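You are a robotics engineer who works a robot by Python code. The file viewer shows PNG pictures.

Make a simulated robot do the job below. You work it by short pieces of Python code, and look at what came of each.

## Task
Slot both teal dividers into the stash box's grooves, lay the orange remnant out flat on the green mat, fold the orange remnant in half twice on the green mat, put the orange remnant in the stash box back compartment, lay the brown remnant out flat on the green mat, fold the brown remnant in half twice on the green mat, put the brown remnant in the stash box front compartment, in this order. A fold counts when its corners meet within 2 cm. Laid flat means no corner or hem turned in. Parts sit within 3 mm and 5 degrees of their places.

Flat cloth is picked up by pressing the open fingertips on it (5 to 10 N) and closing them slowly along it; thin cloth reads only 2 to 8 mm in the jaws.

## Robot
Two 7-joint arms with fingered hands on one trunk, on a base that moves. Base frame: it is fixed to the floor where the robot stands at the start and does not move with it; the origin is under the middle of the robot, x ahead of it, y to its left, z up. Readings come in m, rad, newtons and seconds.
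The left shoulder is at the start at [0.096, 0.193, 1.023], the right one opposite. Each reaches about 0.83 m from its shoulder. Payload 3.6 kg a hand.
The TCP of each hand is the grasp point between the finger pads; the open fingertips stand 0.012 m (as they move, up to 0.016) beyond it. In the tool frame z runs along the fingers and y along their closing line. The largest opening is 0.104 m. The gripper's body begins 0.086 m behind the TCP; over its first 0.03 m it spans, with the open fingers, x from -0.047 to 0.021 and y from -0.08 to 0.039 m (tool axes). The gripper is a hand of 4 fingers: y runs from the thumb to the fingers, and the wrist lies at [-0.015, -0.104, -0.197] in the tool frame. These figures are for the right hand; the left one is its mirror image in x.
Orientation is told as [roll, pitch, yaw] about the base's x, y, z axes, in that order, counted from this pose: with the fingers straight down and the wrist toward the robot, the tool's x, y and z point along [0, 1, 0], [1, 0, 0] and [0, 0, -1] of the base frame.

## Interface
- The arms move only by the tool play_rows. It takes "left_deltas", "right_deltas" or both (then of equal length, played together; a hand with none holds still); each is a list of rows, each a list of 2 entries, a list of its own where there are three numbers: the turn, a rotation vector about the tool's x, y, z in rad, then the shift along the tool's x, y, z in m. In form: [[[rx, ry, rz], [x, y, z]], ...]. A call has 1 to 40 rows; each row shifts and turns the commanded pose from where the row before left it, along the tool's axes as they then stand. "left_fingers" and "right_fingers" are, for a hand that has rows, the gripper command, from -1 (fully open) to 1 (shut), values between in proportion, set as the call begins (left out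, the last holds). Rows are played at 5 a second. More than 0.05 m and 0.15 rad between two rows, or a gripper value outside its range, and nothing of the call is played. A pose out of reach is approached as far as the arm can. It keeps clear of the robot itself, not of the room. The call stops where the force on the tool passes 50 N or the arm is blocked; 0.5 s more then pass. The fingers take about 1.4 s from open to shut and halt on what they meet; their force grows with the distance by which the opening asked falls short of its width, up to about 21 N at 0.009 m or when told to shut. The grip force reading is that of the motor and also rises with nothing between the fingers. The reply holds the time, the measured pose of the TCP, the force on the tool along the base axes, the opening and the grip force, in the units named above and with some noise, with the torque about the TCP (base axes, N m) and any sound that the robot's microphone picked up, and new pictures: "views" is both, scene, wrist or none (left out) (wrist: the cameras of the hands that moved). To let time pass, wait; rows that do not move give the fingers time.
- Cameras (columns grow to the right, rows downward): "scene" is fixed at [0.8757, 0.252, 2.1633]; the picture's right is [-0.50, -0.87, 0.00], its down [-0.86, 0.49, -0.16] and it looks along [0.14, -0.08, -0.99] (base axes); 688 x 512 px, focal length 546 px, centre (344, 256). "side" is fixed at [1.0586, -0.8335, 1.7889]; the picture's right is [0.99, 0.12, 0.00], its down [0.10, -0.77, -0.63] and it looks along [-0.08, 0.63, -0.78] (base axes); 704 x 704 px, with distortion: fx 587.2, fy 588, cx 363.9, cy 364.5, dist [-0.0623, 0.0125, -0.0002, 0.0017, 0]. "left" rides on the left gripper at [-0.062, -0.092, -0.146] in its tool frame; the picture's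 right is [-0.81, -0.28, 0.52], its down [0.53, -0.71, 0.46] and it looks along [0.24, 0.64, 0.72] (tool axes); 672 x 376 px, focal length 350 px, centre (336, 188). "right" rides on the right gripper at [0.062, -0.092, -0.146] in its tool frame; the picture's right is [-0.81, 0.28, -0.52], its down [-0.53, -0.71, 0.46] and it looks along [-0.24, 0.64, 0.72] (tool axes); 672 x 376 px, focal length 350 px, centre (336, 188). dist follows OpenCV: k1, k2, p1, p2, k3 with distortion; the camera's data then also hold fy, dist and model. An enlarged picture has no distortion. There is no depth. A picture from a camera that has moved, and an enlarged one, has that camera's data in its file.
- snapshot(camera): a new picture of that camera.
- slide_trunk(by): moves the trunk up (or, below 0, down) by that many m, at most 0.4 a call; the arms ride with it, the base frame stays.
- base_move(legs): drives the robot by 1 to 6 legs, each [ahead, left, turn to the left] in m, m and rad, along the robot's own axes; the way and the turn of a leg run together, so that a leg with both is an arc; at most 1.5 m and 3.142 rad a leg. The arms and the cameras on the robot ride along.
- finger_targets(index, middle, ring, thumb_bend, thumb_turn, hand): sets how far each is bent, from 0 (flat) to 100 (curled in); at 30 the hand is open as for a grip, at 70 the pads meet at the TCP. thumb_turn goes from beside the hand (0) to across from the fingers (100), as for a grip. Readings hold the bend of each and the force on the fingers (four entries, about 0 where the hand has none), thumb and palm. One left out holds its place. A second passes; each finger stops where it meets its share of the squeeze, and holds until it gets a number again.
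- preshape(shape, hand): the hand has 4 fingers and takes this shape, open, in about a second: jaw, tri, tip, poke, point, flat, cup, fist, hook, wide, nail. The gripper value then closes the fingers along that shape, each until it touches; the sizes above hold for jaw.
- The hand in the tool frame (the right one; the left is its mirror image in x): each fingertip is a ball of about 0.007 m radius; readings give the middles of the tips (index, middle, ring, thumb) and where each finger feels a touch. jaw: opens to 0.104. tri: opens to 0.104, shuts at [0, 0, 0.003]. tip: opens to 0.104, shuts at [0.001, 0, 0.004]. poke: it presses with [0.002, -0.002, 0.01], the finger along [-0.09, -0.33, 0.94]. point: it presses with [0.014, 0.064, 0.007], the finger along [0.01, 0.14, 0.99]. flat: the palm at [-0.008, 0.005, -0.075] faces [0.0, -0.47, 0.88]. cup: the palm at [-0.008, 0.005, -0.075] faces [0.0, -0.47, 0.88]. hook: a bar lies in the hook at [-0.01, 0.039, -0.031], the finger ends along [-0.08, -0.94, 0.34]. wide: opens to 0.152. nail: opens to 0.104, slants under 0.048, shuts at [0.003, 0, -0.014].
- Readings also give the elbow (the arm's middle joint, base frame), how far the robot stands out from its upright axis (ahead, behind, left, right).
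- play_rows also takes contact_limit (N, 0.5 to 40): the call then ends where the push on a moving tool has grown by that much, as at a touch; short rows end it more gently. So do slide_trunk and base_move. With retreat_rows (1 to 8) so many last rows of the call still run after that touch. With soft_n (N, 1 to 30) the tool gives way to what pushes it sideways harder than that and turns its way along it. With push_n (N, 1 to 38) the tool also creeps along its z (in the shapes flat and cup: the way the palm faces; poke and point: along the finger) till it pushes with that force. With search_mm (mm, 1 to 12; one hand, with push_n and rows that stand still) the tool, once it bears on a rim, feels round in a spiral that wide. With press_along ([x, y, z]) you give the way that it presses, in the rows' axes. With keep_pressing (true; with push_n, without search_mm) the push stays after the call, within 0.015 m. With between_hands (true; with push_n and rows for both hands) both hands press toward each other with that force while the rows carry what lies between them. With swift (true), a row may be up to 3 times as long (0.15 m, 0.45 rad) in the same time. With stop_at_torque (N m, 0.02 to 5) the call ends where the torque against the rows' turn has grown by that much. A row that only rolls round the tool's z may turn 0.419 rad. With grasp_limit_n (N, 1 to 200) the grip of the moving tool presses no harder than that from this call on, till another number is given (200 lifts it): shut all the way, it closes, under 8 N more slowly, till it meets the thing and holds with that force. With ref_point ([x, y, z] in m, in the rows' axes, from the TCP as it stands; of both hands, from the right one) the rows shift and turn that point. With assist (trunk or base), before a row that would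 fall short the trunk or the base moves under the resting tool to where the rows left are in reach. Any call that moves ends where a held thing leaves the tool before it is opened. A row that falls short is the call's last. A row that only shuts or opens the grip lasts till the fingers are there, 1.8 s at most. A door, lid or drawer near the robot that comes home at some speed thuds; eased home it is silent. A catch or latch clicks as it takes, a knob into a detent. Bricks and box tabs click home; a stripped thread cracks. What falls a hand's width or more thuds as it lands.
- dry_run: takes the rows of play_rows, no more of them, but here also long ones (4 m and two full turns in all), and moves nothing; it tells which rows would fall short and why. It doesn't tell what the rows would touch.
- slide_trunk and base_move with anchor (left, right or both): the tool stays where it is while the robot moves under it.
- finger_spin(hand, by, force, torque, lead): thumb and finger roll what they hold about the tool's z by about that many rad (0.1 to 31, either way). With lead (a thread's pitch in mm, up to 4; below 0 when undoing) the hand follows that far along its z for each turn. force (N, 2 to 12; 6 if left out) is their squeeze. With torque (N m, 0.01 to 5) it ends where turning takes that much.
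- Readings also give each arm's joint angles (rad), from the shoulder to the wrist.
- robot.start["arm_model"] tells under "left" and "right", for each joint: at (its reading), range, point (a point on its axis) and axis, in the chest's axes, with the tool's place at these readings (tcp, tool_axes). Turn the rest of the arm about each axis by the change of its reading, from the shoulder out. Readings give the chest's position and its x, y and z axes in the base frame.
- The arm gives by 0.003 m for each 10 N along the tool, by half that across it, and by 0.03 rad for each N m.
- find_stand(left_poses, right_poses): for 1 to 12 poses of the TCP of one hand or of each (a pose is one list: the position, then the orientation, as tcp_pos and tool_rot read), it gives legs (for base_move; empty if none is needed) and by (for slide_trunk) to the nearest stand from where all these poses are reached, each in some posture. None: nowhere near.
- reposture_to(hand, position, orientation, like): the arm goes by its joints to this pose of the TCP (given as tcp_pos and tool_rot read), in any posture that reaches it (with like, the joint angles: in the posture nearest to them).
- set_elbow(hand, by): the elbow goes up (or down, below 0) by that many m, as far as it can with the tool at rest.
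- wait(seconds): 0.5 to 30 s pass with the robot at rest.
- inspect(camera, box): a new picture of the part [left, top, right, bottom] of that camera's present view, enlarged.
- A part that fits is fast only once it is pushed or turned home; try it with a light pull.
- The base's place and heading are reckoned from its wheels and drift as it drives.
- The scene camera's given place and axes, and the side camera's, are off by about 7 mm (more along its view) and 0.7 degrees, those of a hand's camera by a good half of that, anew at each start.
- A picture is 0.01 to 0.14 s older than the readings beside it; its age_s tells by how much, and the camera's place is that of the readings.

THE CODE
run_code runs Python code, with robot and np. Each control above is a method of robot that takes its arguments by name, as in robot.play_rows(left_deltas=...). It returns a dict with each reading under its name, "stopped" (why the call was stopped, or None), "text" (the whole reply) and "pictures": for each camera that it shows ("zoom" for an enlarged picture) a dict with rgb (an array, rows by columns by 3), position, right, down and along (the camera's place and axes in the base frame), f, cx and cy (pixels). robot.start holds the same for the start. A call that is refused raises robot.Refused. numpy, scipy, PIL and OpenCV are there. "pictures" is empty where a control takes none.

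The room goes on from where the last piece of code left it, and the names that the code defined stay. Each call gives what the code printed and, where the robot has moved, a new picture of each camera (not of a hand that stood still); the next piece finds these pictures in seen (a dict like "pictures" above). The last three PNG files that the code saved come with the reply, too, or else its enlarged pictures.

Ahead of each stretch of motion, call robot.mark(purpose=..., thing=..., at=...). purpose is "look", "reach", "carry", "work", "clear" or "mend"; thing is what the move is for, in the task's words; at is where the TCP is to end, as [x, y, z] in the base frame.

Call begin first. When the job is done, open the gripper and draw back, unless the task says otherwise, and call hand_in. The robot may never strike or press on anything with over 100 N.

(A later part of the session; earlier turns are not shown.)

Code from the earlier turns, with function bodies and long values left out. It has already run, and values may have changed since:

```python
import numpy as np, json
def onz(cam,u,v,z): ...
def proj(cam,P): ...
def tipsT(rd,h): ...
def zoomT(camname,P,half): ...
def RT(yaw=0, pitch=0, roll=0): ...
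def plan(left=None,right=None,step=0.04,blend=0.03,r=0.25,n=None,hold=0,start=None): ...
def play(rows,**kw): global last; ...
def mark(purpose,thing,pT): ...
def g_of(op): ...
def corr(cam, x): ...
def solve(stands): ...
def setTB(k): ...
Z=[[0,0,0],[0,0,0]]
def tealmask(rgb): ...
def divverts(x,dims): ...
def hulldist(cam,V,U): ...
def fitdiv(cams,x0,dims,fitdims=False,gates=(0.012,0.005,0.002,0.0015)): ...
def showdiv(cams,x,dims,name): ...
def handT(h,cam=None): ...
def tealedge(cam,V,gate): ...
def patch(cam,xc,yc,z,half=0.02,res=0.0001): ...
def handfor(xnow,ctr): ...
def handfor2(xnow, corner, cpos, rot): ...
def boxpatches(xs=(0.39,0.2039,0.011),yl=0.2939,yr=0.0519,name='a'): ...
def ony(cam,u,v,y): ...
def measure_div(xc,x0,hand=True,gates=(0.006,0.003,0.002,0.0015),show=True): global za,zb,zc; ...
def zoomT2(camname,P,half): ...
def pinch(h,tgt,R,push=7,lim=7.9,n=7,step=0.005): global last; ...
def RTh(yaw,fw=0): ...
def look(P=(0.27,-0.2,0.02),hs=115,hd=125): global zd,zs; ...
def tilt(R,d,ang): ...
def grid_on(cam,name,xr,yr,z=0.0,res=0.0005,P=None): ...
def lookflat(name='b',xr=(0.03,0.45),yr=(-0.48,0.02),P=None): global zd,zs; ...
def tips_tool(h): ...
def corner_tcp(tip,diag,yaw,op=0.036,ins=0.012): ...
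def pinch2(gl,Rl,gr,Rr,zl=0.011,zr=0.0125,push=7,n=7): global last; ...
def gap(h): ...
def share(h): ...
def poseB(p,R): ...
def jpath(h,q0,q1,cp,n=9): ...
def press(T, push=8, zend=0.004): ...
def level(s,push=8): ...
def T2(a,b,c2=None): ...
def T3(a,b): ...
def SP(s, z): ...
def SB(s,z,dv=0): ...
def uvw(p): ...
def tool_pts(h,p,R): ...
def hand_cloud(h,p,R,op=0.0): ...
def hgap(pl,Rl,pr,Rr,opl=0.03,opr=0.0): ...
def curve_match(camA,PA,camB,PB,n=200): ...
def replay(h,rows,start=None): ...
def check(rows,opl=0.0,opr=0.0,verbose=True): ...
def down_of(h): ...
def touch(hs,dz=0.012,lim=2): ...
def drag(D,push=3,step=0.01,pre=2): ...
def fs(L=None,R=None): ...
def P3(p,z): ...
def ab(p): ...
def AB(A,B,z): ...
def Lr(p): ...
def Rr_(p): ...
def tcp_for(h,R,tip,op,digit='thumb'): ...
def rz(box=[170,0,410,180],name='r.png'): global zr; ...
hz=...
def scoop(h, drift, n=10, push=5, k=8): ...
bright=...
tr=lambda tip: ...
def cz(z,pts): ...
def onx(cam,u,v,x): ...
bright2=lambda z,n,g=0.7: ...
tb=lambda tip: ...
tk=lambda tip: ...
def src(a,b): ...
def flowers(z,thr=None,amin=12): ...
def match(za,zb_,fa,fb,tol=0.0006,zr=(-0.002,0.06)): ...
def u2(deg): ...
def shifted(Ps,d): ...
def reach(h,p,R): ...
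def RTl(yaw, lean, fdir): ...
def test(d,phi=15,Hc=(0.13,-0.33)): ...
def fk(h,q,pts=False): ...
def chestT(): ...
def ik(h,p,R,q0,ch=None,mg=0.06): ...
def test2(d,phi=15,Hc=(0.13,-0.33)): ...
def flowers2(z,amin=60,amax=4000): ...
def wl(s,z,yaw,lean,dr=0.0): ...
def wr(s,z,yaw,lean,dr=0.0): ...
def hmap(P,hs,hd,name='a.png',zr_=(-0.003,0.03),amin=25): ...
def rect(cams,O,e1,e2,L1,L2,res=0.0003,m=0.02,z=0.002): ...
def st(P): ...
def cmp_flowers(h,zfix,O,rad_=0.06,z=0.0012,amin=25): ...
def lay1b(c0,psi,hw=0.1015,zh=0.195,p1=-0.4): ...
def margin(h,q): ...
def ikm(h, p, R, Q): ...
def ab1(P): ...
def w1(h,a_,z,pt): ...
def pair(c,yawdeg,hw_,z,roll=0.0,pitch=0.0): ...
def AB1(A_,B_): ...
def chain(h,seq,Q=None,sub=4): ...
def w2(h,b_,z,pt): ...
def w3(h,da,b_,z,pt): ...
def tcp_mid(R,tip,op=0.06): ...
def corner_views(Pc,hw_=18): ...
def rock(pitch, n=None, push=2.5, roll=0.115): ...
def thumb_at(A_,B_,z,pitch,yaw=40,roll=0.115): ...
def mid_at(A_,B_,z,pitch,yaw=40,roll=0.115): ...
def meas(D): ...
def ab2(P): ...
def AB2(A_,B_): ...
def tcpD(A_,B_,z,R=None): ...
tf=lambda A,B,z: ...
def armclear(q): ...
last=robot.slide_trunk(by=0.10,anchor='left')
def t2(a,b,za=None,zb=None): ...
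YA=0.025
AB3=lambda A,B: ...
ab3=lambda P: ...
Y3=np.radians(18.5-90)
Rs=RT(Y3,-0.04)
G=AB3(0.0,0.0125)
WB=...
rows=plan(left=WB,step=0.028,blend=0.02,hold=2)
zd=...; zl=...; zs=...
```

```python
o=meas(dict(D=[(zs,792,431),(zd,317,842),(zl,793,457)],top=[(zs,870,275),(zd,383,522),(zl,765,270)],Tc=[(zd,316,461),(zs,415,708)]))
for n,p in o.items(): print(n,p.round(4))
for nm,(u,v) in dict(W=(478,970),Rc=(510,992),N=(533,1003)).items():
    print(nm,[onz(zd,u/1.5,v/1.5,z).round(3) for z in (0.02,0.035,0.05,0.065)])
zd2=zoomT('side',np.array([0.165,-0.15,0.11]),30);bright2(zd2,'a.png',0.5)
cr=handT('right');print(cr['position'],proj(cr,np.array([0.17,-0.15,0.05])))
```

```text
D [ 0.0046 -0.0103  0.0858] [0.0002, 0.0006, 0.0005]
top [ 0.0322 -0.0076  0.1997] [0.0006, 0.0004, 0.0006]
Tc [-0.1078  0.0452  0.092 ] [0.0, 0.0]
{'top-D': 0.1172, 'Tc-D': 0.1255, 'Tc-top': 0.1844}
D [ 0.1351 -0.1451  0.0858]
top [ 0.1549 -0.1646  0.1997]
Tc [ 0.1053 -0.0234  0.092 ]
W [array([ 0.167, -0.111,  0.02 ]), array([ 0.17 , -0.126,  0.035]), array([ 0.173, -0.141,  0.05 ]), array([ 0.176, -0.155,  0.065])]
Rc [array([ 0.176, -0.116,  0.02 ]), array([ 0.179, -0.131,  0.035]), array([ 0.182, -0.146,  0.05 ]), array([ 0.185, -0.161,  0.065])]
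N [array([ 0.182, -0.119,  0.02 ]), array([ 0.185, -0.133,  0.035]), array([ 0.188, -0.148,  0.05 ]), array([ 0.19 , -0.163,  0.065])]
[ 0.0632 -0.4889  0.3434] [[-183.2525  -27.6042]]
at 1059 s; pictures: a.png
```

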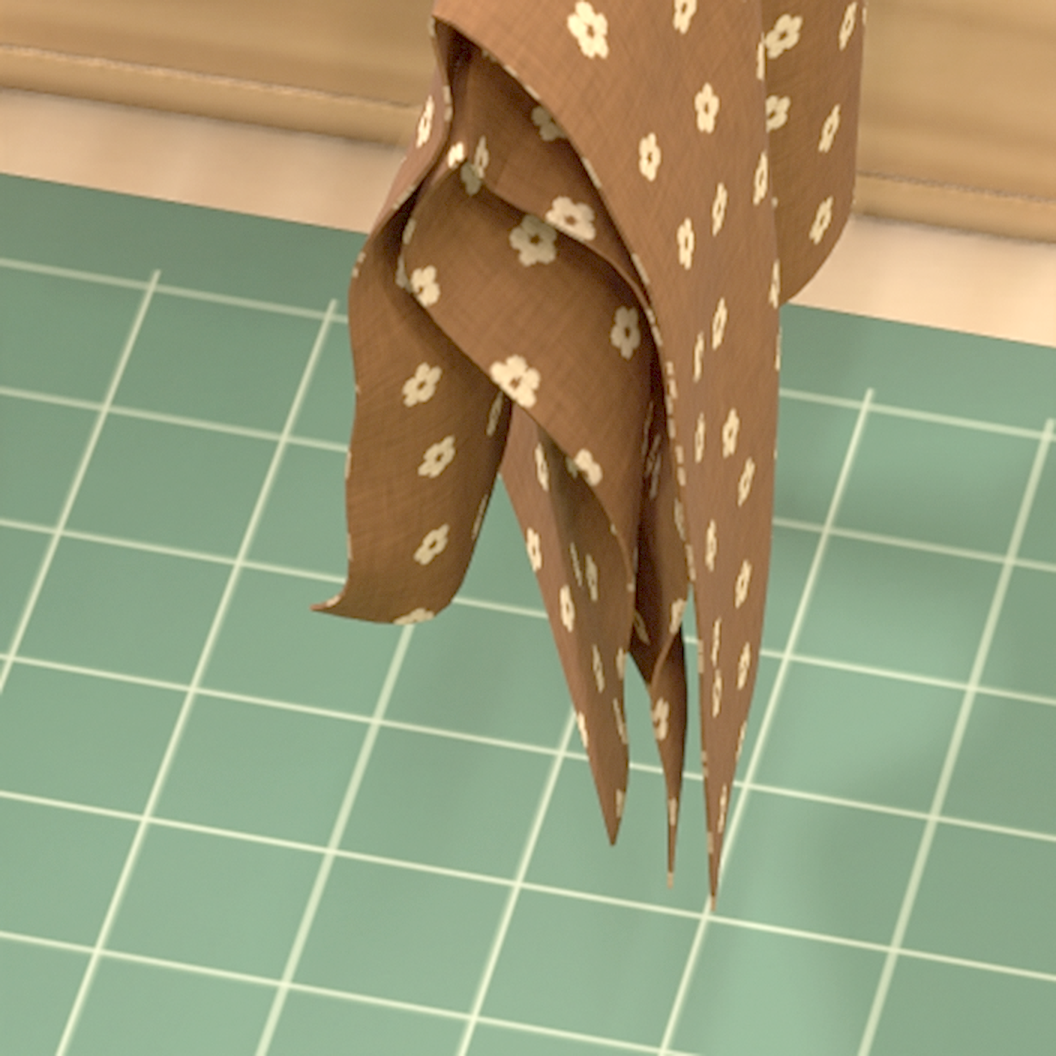

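```python
YC=0.18
WC=[((0.15,-0.075,0.228),RT(YA,0)),((0.105,0.05,0.23),RT(YA,0)),((0.092,YC-0.003,0.226),RT(YA,-0.02)),((0.088,YC,0.172),RT(YA,-0.04)),((0.062,YC,0.162),RT(YA,-0.05))]
WN=[((0.022,YC,0.156),RT(YA,-0.05)),((0.047,YC,0.12),RT(YA,0.0)),((0.10,YC,0.055),RT(YA,0.15)),((0.14,YC,0.026),RT(YA,0.3))]
for s_,c in zip(WC+WN,chain('left',WC+WN)): print(np.round(s_[0],3),c,armclear(c[0])[:2])
print(robot.dry_run(**plan(left=WC+WN,step=0.05,r=0))['text'][:300])
rows=plan(left=WC,step=0.03,blend=0.02)
if check(rows,0,0.02):
    play(rows);print(last['stopped'],gap('left'))
    zd=zoomT('side',np.array([0.07,0.15,0.09]),48);bright2(zd,'a.png',0.6)
    zs=zoomT('scene',np.array([0.07,0.16,0.06]),62);bright2(zs,'b.png',0.7)
    zl=handT('left');bright(zl,'l.png',0.6)
```

```text
[ 0.15  -0.075  0.228] (array([ 2.34,  0.94, -1.88,  2.37,  1.06, -1.35,  1.54]), np.float64(0.0), np.float64(0.14), 4) ('cam along -0.084 radial 0.040', array([-0.035,  0.214,  0.466]))
[0.105 0.05  0.23 ] (array([ 2.42,  1.5 , -1.91,  2.49,  1.11, -1.28,  1.09]), np.float64(0.0), np.float64(0.02), 4) ('cam along -0.066 radial 0.066', array([-0.183,  0.288,  0.413]))
[0.092 0.177 0.226] (array([ 2.44,  1.83, -1.87,  2.26,  1.29, -1.21,  0.5 ]), np.float64(0.0), np.float64(0.06), 4) ('cam along -0.028 radial 0.089', array([-0.275,  0.287,  0.369]))
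[0.088 0.18  0.172] (array([ 2.38,  1.85, -2.  ,  2.25,  1.18, -1.07,  0.52]), np.float64(0.0), np.float64(0.25), 4) ('cam along -0.035 radial 0.087', array([-0.283,  0.285,  0.365]))
[0.062 0.18  0.162] (array([ 2.36,  1.94, -2.  ,  2.31,  1.16, -1.07,  0.48]), np.float64(0.0), np.float64(0.2), 4) ('cam along -0.032 radial 0.088', array([-0.309,  0.278,  0.356]))
[0.022 0.18  0.156] (array([ 2.31,  2.1 , -1.96,  2.41,  1.16, -1.07,  0.41]), np.float64(0.0), np.float64(0.11), 4) ('cam along -0.027 radial 0.089', array([-0.355,  0.261,  0.346]))
[0.047 0.18  0.12 ] (array([ 2.33,  2.03, -2.14,  2.34,  1.  , -0.91,  0.49]), np.float64(0.0), np.float64(0.12), 4) ('cam along -0.038 radial 0.085', array([-0.335,  0.268,  0.345]))
[0.1   0.18  0.055] (array([ 2.  ,  1.74, -2.22,  2.15,  0.34, -0.5 ,  1.18]), np.float64(0.0), np.float64(0.21), 4) ('cam along -0.068 radial 0.064', array([-0.261,  0.29 ,  0.382]))
[0.14  0.18  0.026] (array([ 1.82,  1.56, -2.22,  2.01, -0.37, -0.5 ,  1.93]), np.float64(0.0), np.float64(0.35), 3) ('cam along -0.076 radial 0.055', array([-0.208,  0.29 ,  0.379]))
every row is in reach
left fingertips at the last pose, as now bent (base frame): [[0.999, 0.407, 0.843], [0.999, 0.423, 0.842], [0.996, 0.439, 0.846], [0.983, 0.413, 0.84]]
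rows 16 min gap 0.304 at 0 dist [0.459 0.726] | every row is in reach
left T [0.0603 0.1805 0.1629] rpy [0.003 0.048 0.026] F [1.3 0.1 0.6] M [0.0, -0.02, -0.01] open 0.0002 grip 14.4 ff [0.0, 0.0, 0.0, 0.0, 0.0, 0.1] elbow [-0.31  0.28  0.35] q [ 2.33  1.95 -1.96  2.33  1.17 -1.08  0.48]
  > left joints allow a turn about the tool's z of: [3.491, -2.094]
  > stops so far: 1, the hardest at 63 N
None 0.0155
at 1064 s; pictures: scene, left, side, a.png, b.png, l.png
```

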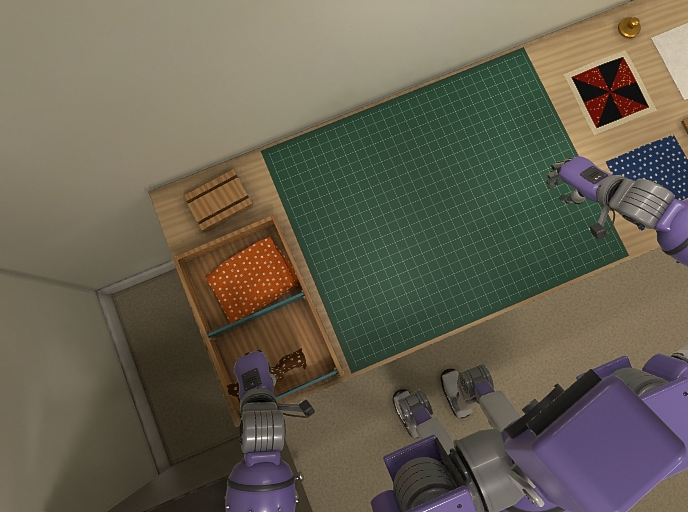

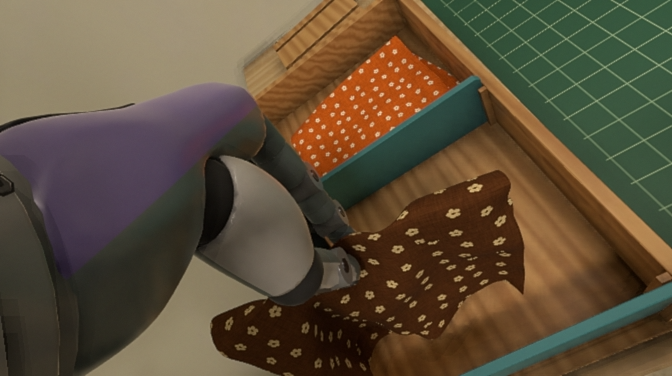

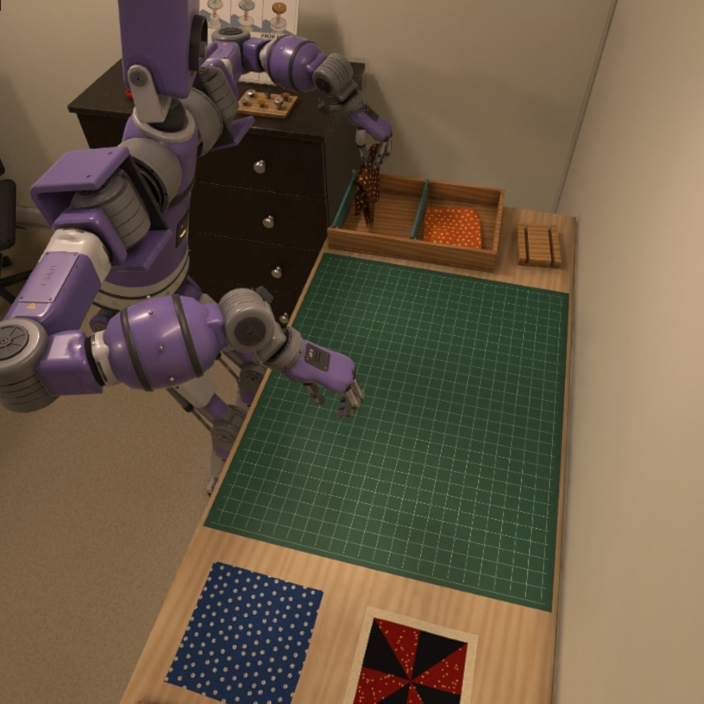

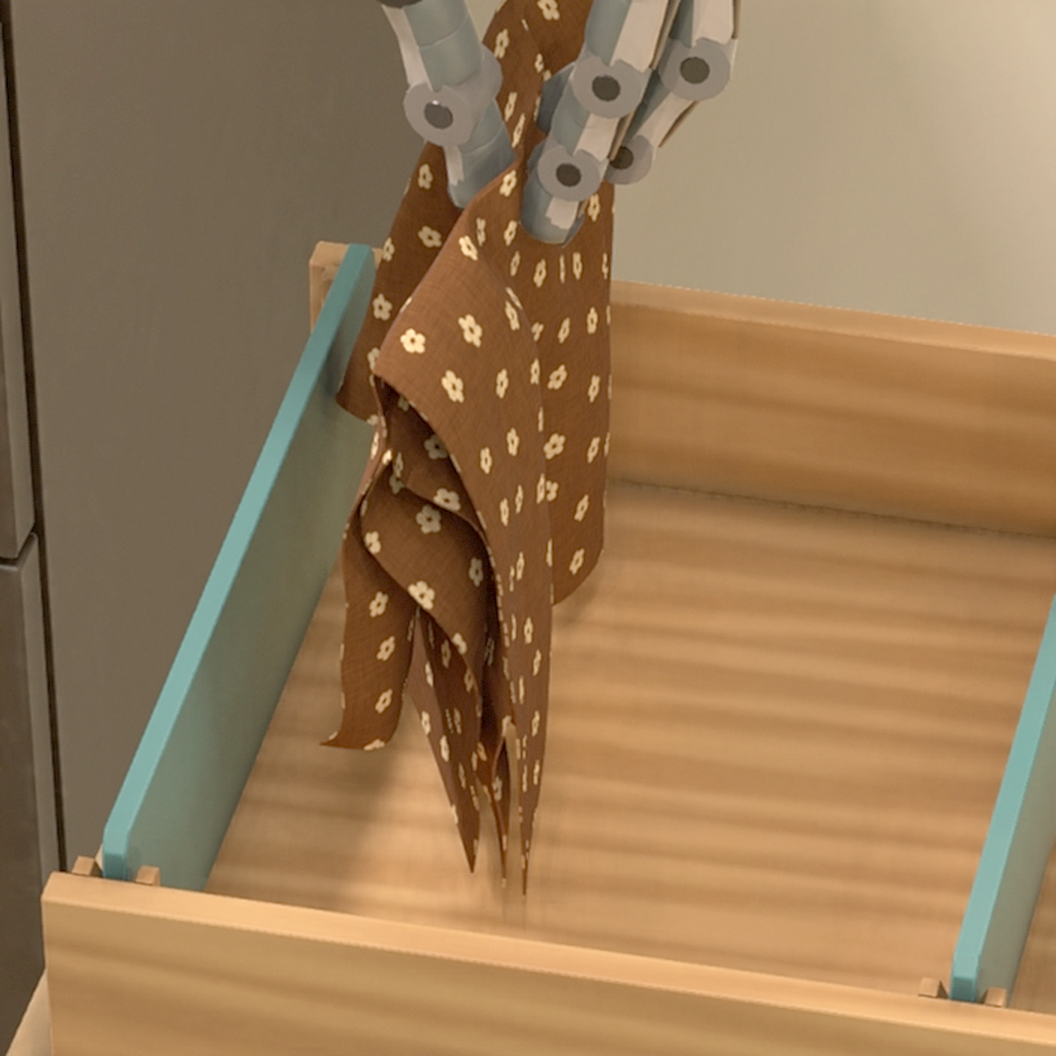

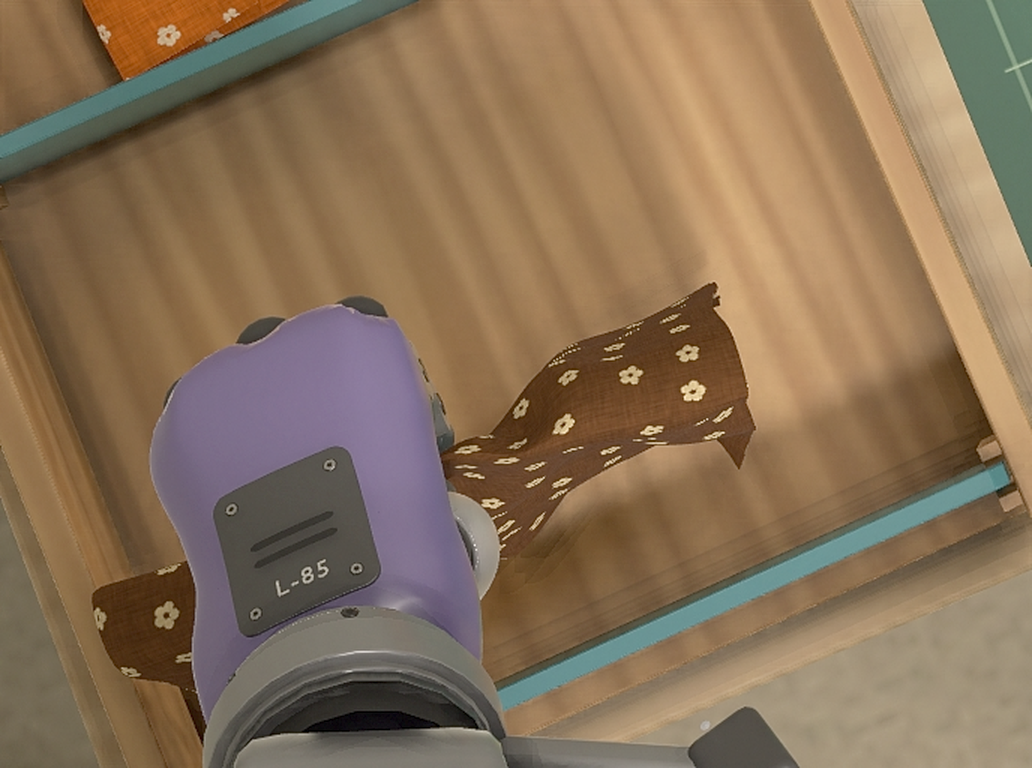

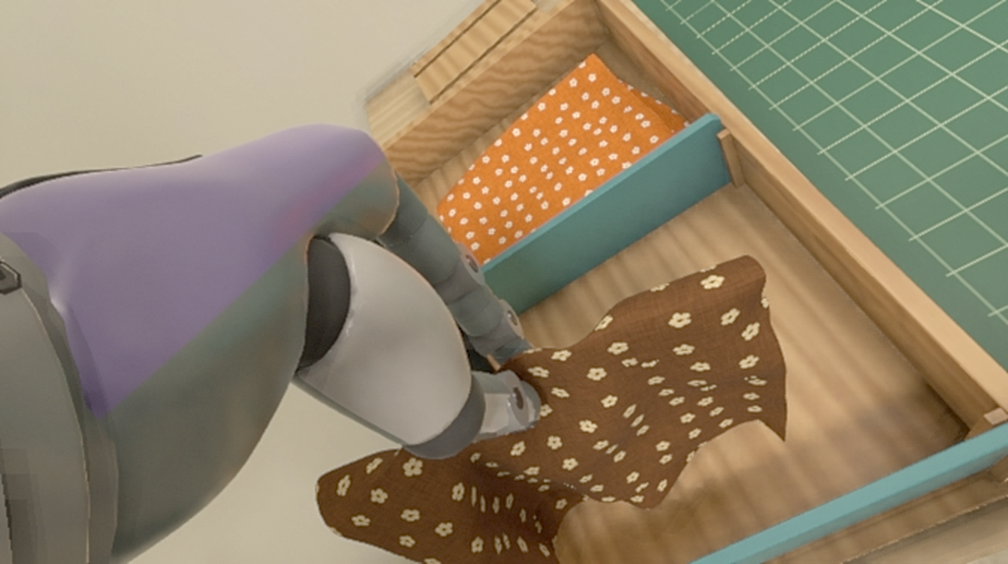

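```python
o=meas(dict(D=[(zs,740,468),(zd,321,743),(zl,785,442)],N=[(zs,715,283),(zd,524,896)],Rc=[(zs,719,303),(zd,504,889)]))
for n,p in o.items(): print(n,p.round(4))
for z in (0.012,0.02,0.03): print('W',onz(zd,472/1.5,871/1.5,z).round(3),'Tc',onz(zd,336/1.5,398/1.5,z+0.035).round(3),'Bc',onz(zd,603/1.5,560/1.5,z).round(3))
zs2=zoomT('scene',np.array([0.06,0.11,0.03]),24);bright2(zs2,'b.png',0.6)
```

```text
D [-0.2635  0.0736  0.0504] [0.0008, 0.0003, 0.0006]
N [-0.2223  0.1053  0.0246] [0.0007, 0.0007]
Rc [-0.2266  0.1019  0.0247] [0.001, 0.001]
{'N-D': 0.058, 'Rc-D': 0.0531, 'Rc-N': 0.0055}
D [0.027  0.1141 0.0504]
N [0.0778 0.103  0.0246]
Rc [0.0724 0.1041 0.0247]
W [0.061 0.125 0.012] Tc [-0.005  0.251  0.047] Bc [0.063 0.25  0.012]
W [0.063 0.115 0.02 ] Tc [-0.002  0.239  0.055] Bc [0.065 0.239 0.02 ]
W [0.066 0.103 0.03 ] Tc [0.002 0.225 0.065] Bc [0.068 0.225 0.03 ]
at 1064 s; pictures: b.png
```

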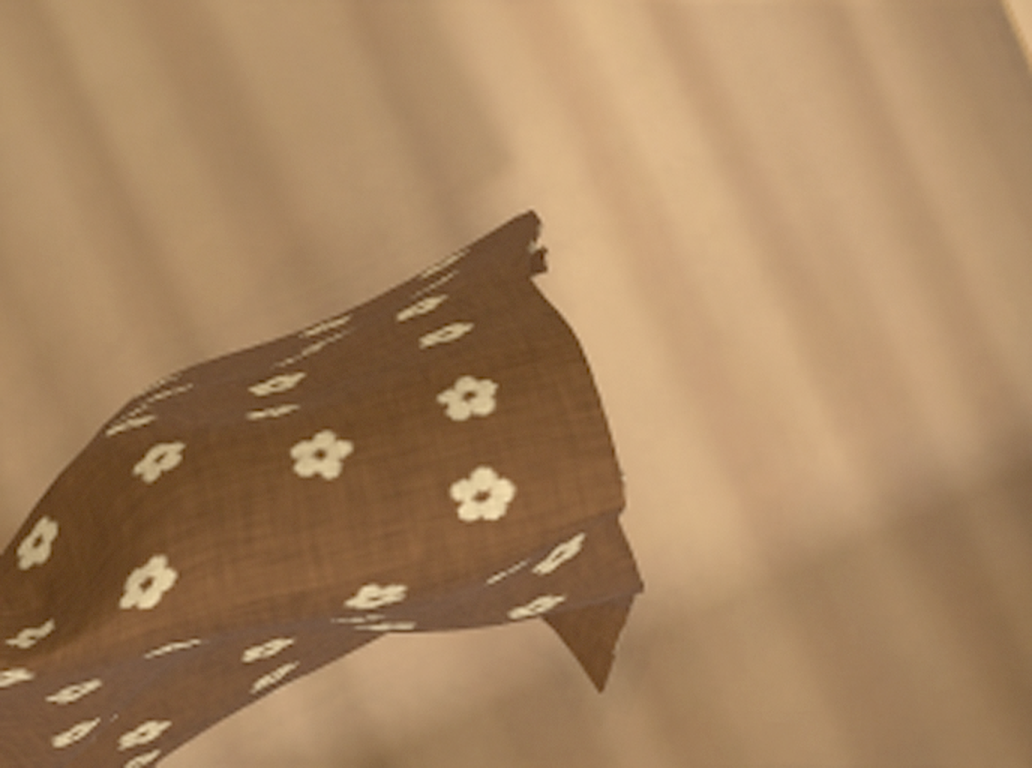

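```python
for pit in (0.3,0.4,0.5):
    c=hand_cloud('left',np.array([0.0,YC,0.026]),RT(YA,pit),0.028);m=c[:,2]<0.073;print(pit,'reach ahead',c[m,0].max().round(3),'behind',c[m,0].min().round(3))
WN=[((0.029,YC,0.158),RT(YA,-0.05)),((0.031,YC,0.150),RT(YA,-0.05)),((0.049,YC,0.139),RT(YA,-0.02)),((0.061,YC,0.122),RT(YA,0.02))]
rows=plan(left=WN,step=0.011,blend=0.003)
if check(rows,0,0.02):
    play(rows);print(last['stopped'],gap('left'))
    zd=zoomT('side',np.array([0.06,0.15,0.06]),40);bright2(zd,'a.png',0.6)
    zs=zoomT('scene',np.array([0.07,0.16,0.04]),56);bright2(zs,'b.png',0.7)
    zl=handT('left');bright(zl,'l.png',0.6)
```

```text
0.3 reach ahead 0.039 behind -0.086
0.4 reach ahead 0.035 behind -0.09
0.5 reach ahead 0.031 behind -0.094
rows 10 min gap 0.569 at 0 dist [0.728 0.733] | every row is in reach
left T [0.0609 0.1807 0.1211] rpy [-0.004 -0.017  0.027] F [-0.3 -0.1  0.6] M [-0.03, 0.02, 0.0] open 0.0002 grip 13.9 ff [0.0, 0.0, 0.1, 0.0, 0.1, 0.0] elbow [-0.33  0.27  0.35] q [ 2.35  2.   -2.15  2.32  0.99 -0.9   0.52]
  > left joints allow a turn about the tool's z of: [3.665, -2.094]
  > stops so far: 1, the hardest at 63 N
None 0.0155
at 1067 s; pictures: scene, left, side, a.png, b.png, l.png
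```

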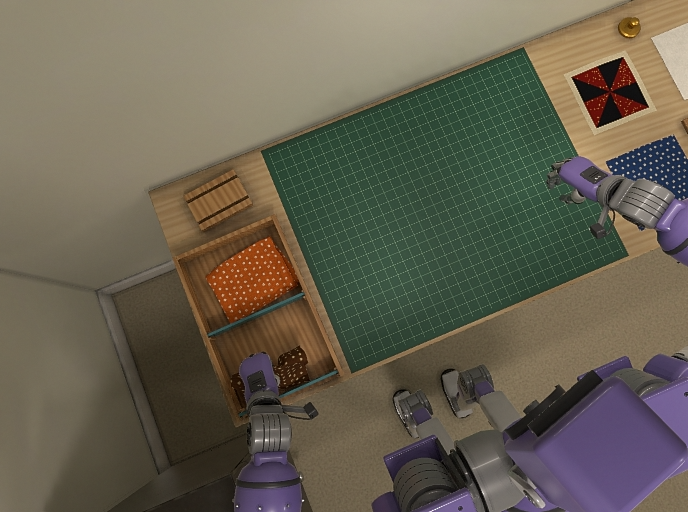

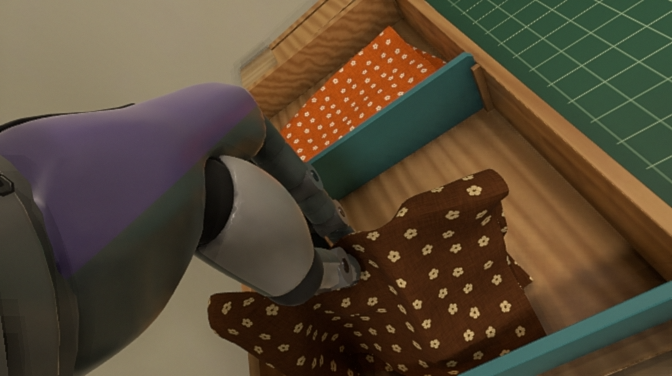

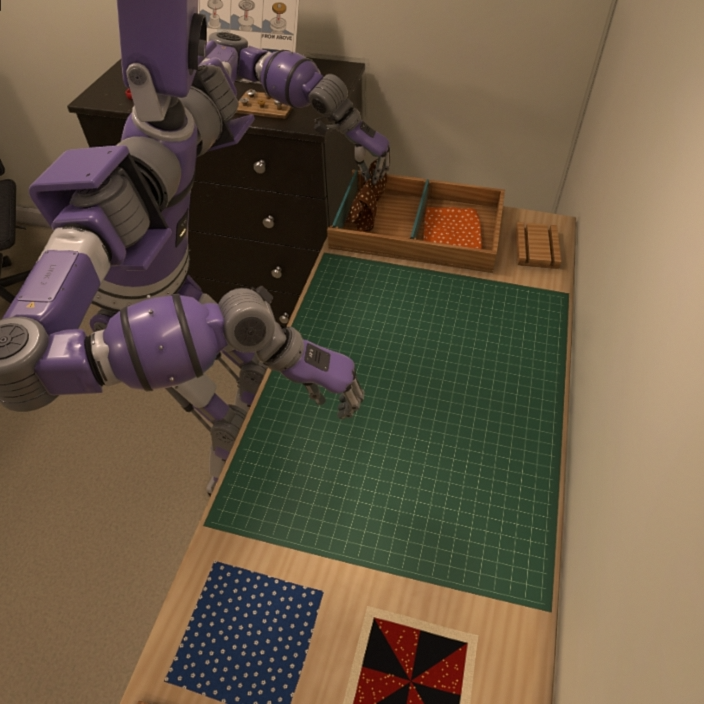

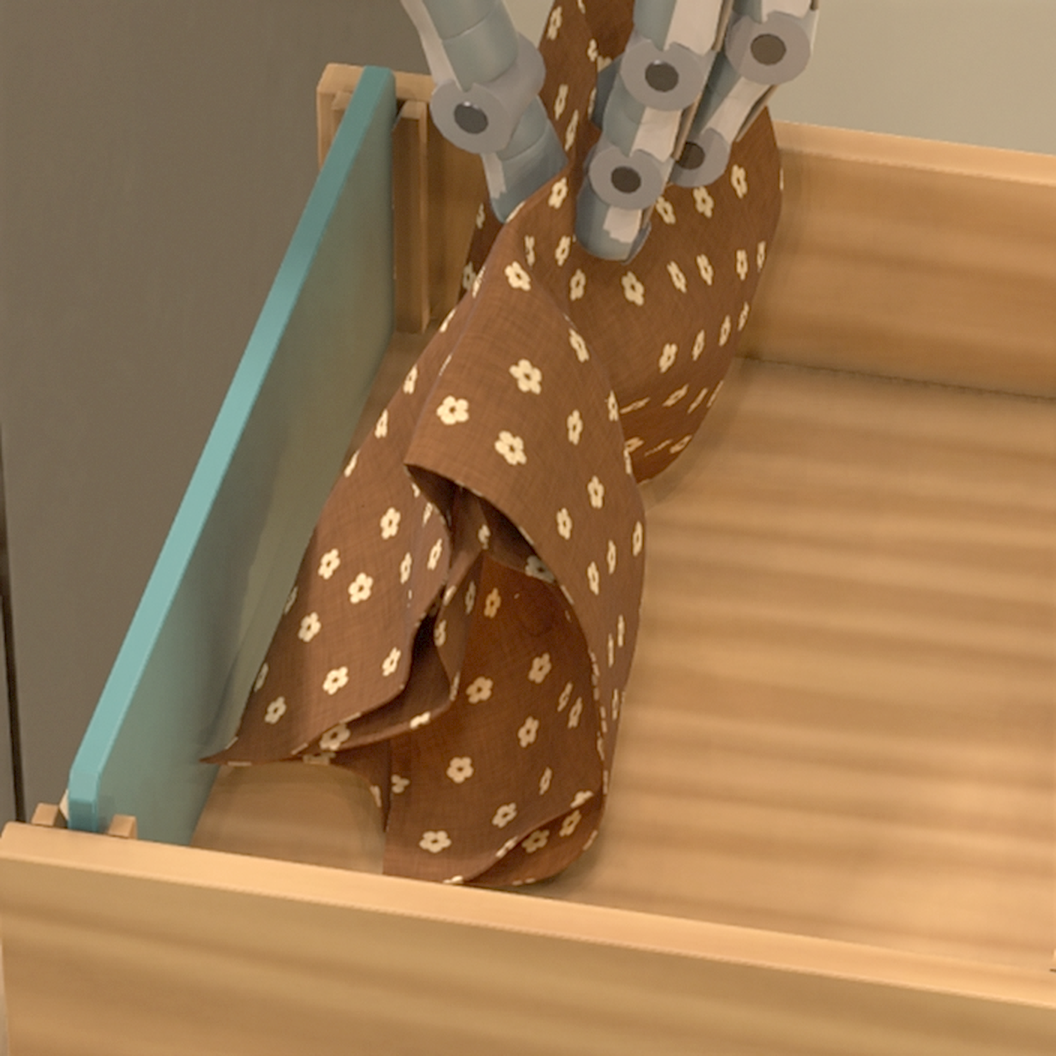

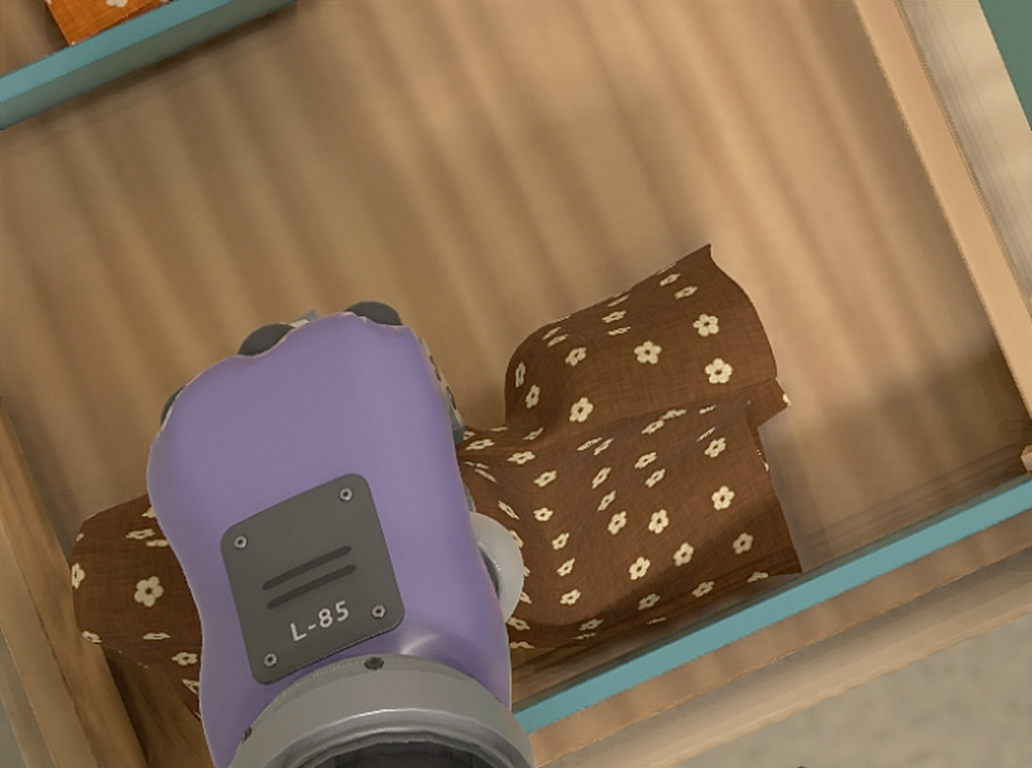

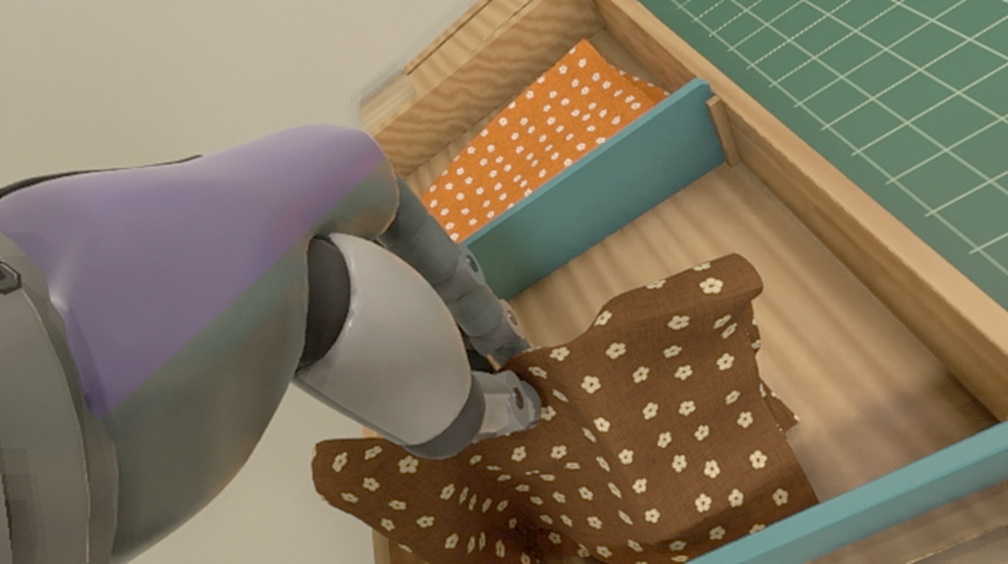

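```python
print('Rc',onz(zs,789/1.5,402/1.5,0.01).round(3))
WN=[((0.085,YC,0.10),RT(YA,0.08)),((0.108,YC,0.07),RT(YA,0.17))]
rows=plan(left=WN,step=0.014,blend=0.005)
if check(rows,0,0.02):
    play(rows);print(last['stopped'],gap('left'))
    zd=zoomT('side',np.array([0.08,0.15,0.04]),40);bright2(zd,'a.png',0.6)
    zs=zoomT('scene',np.array([0.07,0.16,0.03]),56);bright2(zs,'b.png',0.7)
    zl=handT('left');bright(zl,'l.png',0.6)
```

```text
Rc [0.041 0.102 0.01 ]
rows 7 min gap 0.572 at 1 dist [0.73  0.732] | every row is in reach
left T [0.1088 0.1788 0.0713] rpy [ 0.001 -0.172  0.022] F [0.5 1.  0.3] M [-0.01, 0.02, 0.02] open 0.0002 grip 13.6 ff [0.0, 0.1, 0.0, 0.0, 0.1, 0.1] elbow [-0.28  0.28  0.36] q [ 2.3   1.82 -2.39  2.18  0.5  -0.56  0.96]
  > left joints allow a turn about the tool's z of: [0.175, -2.094]
  > stops so far: 1, the hardest at 63 N
None 0.0155
at 1069 s; pictures: scene, left, side, a.png, b.png, l.png
```

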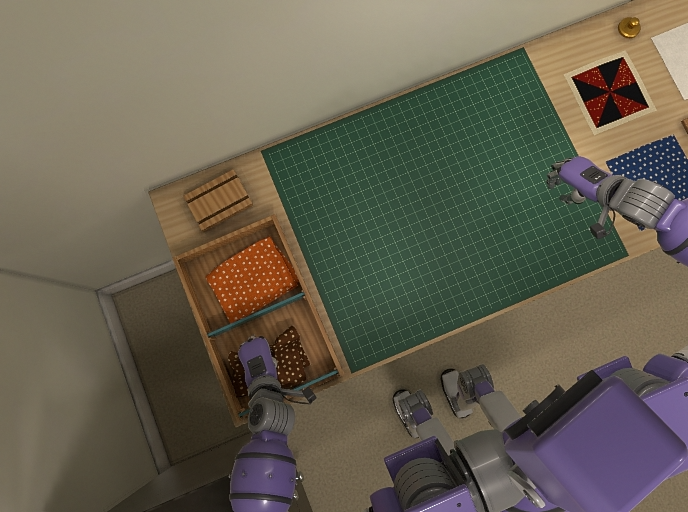

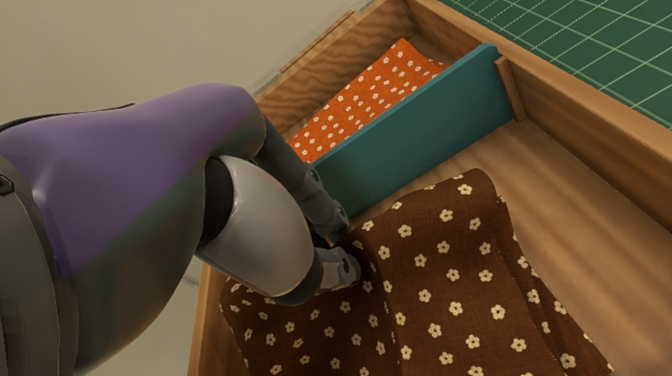

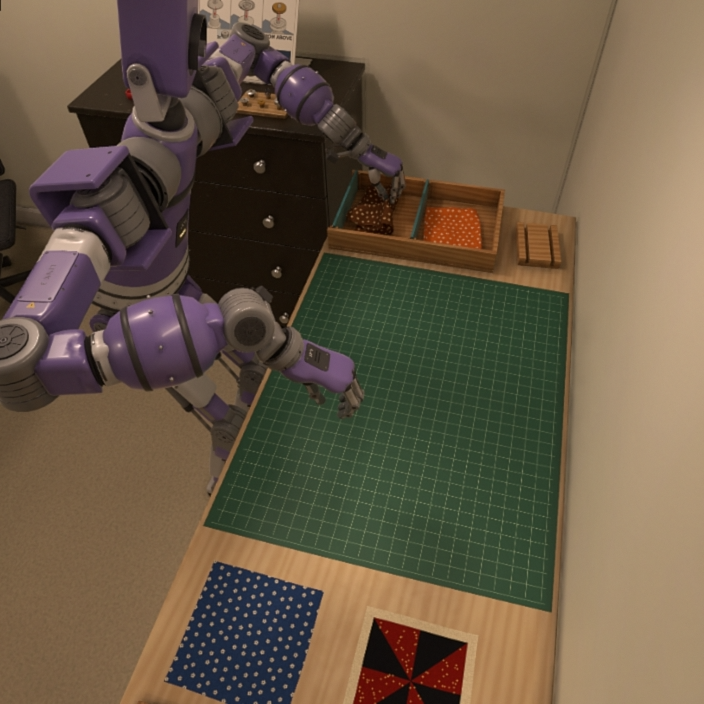

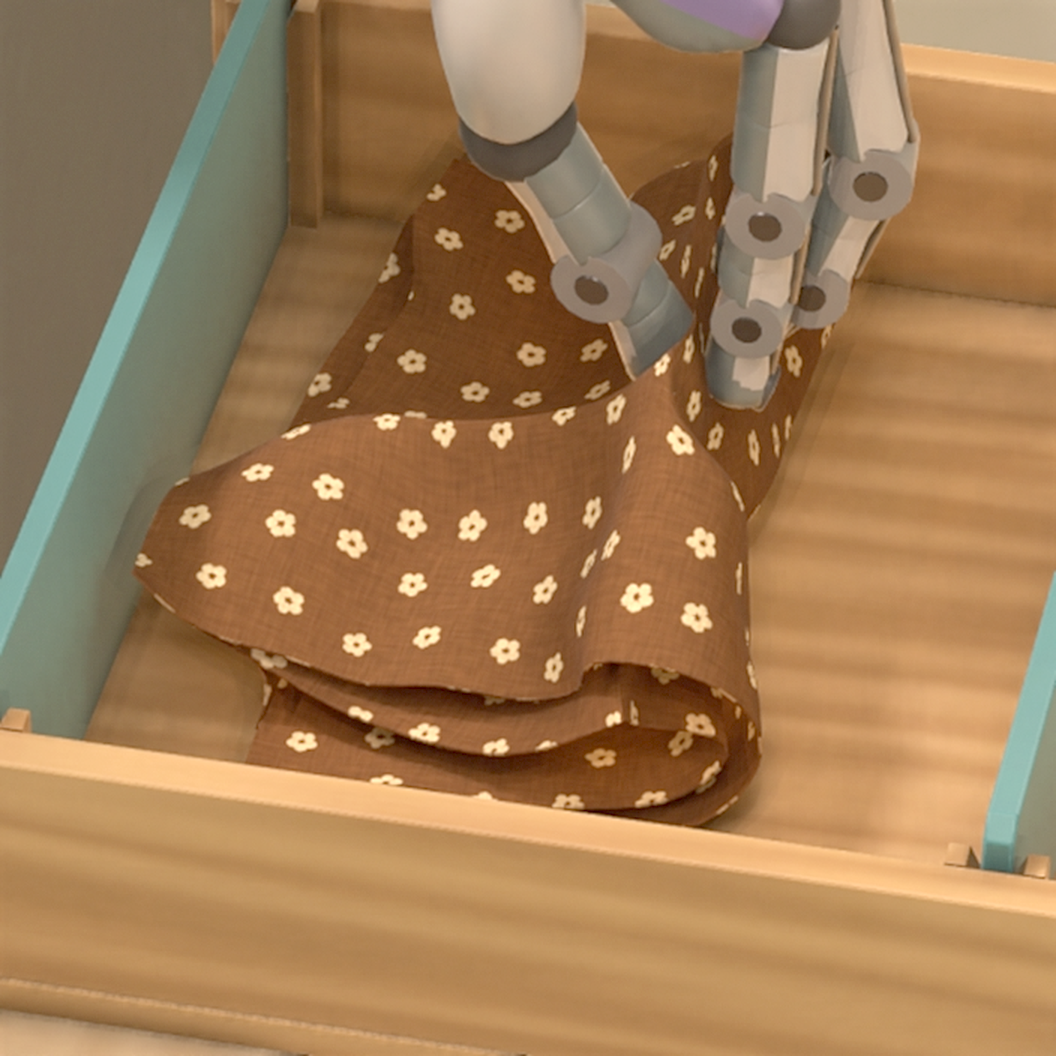

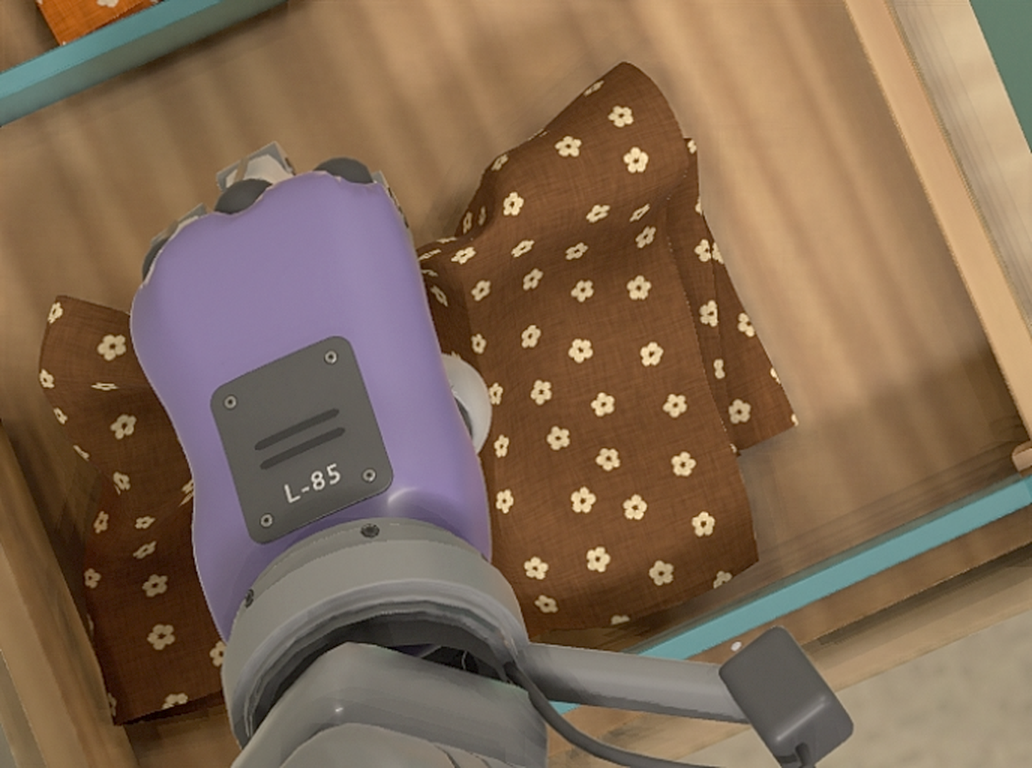

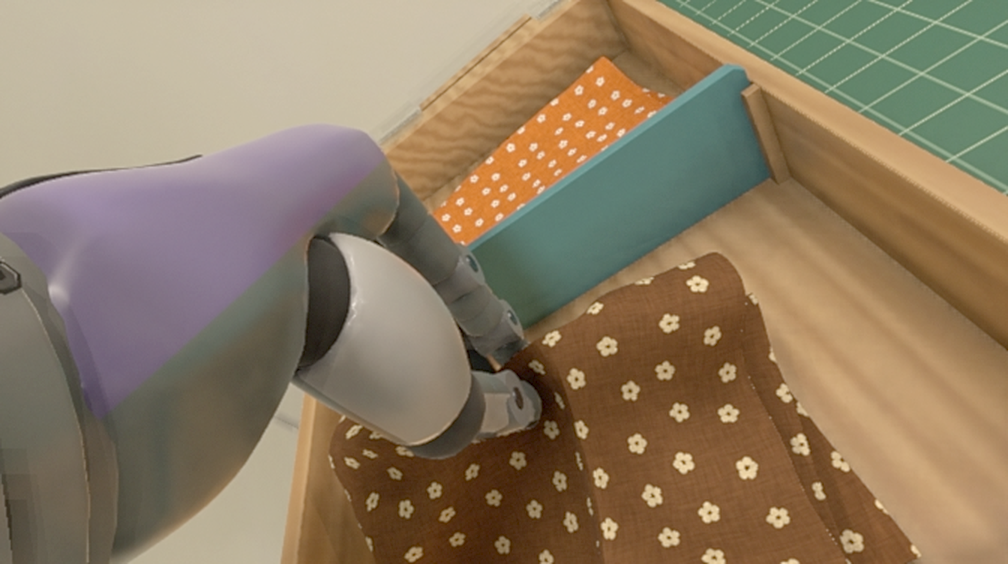

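```python
zd2=zoomT('side',np.array([0.035,0.125,0.03]),18);bright2(zd2,'a.png',0.5)
zs2=zoomT('scene',np.array([0.035,0.115,0.02]),22);bright2(zs2,'b.png',0.55)
print('D',t2((758,561),(135,570)),'Rc',onz(zs,798/1.5,424/1.5,0.009).round(3))
for a,b in [((703,524),(211,576)),((662,573),(194,516)),((597,560),(257,471)),((536,567),(296,431)),((583,499),(328,486)),((683,463),(288,600)),((675,405),(356,644)),((651,354),(427,636)),((638,286),(505,650)),((635,159),(636,597)),((622,115),(696,617))]:
    r_=t2(a,b);print(r_[0].round(4),r_[1])
```

```text
D (array([0.0072, 0.1194, 0.041 ]), [0.0003, 0.0003]) Rc [0.034 0.1   0.009]
[0.0202 0.1292 0.0347] [0.0002, 0.0002]
[0.0131 0.1428 0.0376] [0.0002, 0.0002]
[0.0224 0.1564 0.0401] [0.0002, 0.0002]
[0.0266 0.1711 0.0397] [0.0003, 0.0003]
[0.0375 0.154  0.0409] [0.0003, 0.0003]
[0.036  0.1284 0.0324] [0.0003, 0.0003]
[0.0502 0.1255 0.0267] [0.0002, 0.0002]
[0.0644 0.126  0.0308] [0.0001, 0.0001]
[0.0811 0.1225 0.0332] [0.0004, 0.0004]
[0.1096 0.1091 0.0609] [0.0004, 0.0004]
[0.1212 0.1083 0.059 ] [0.0002, 0.0002]
at 1069 s; pictures: a.png, b.png
```

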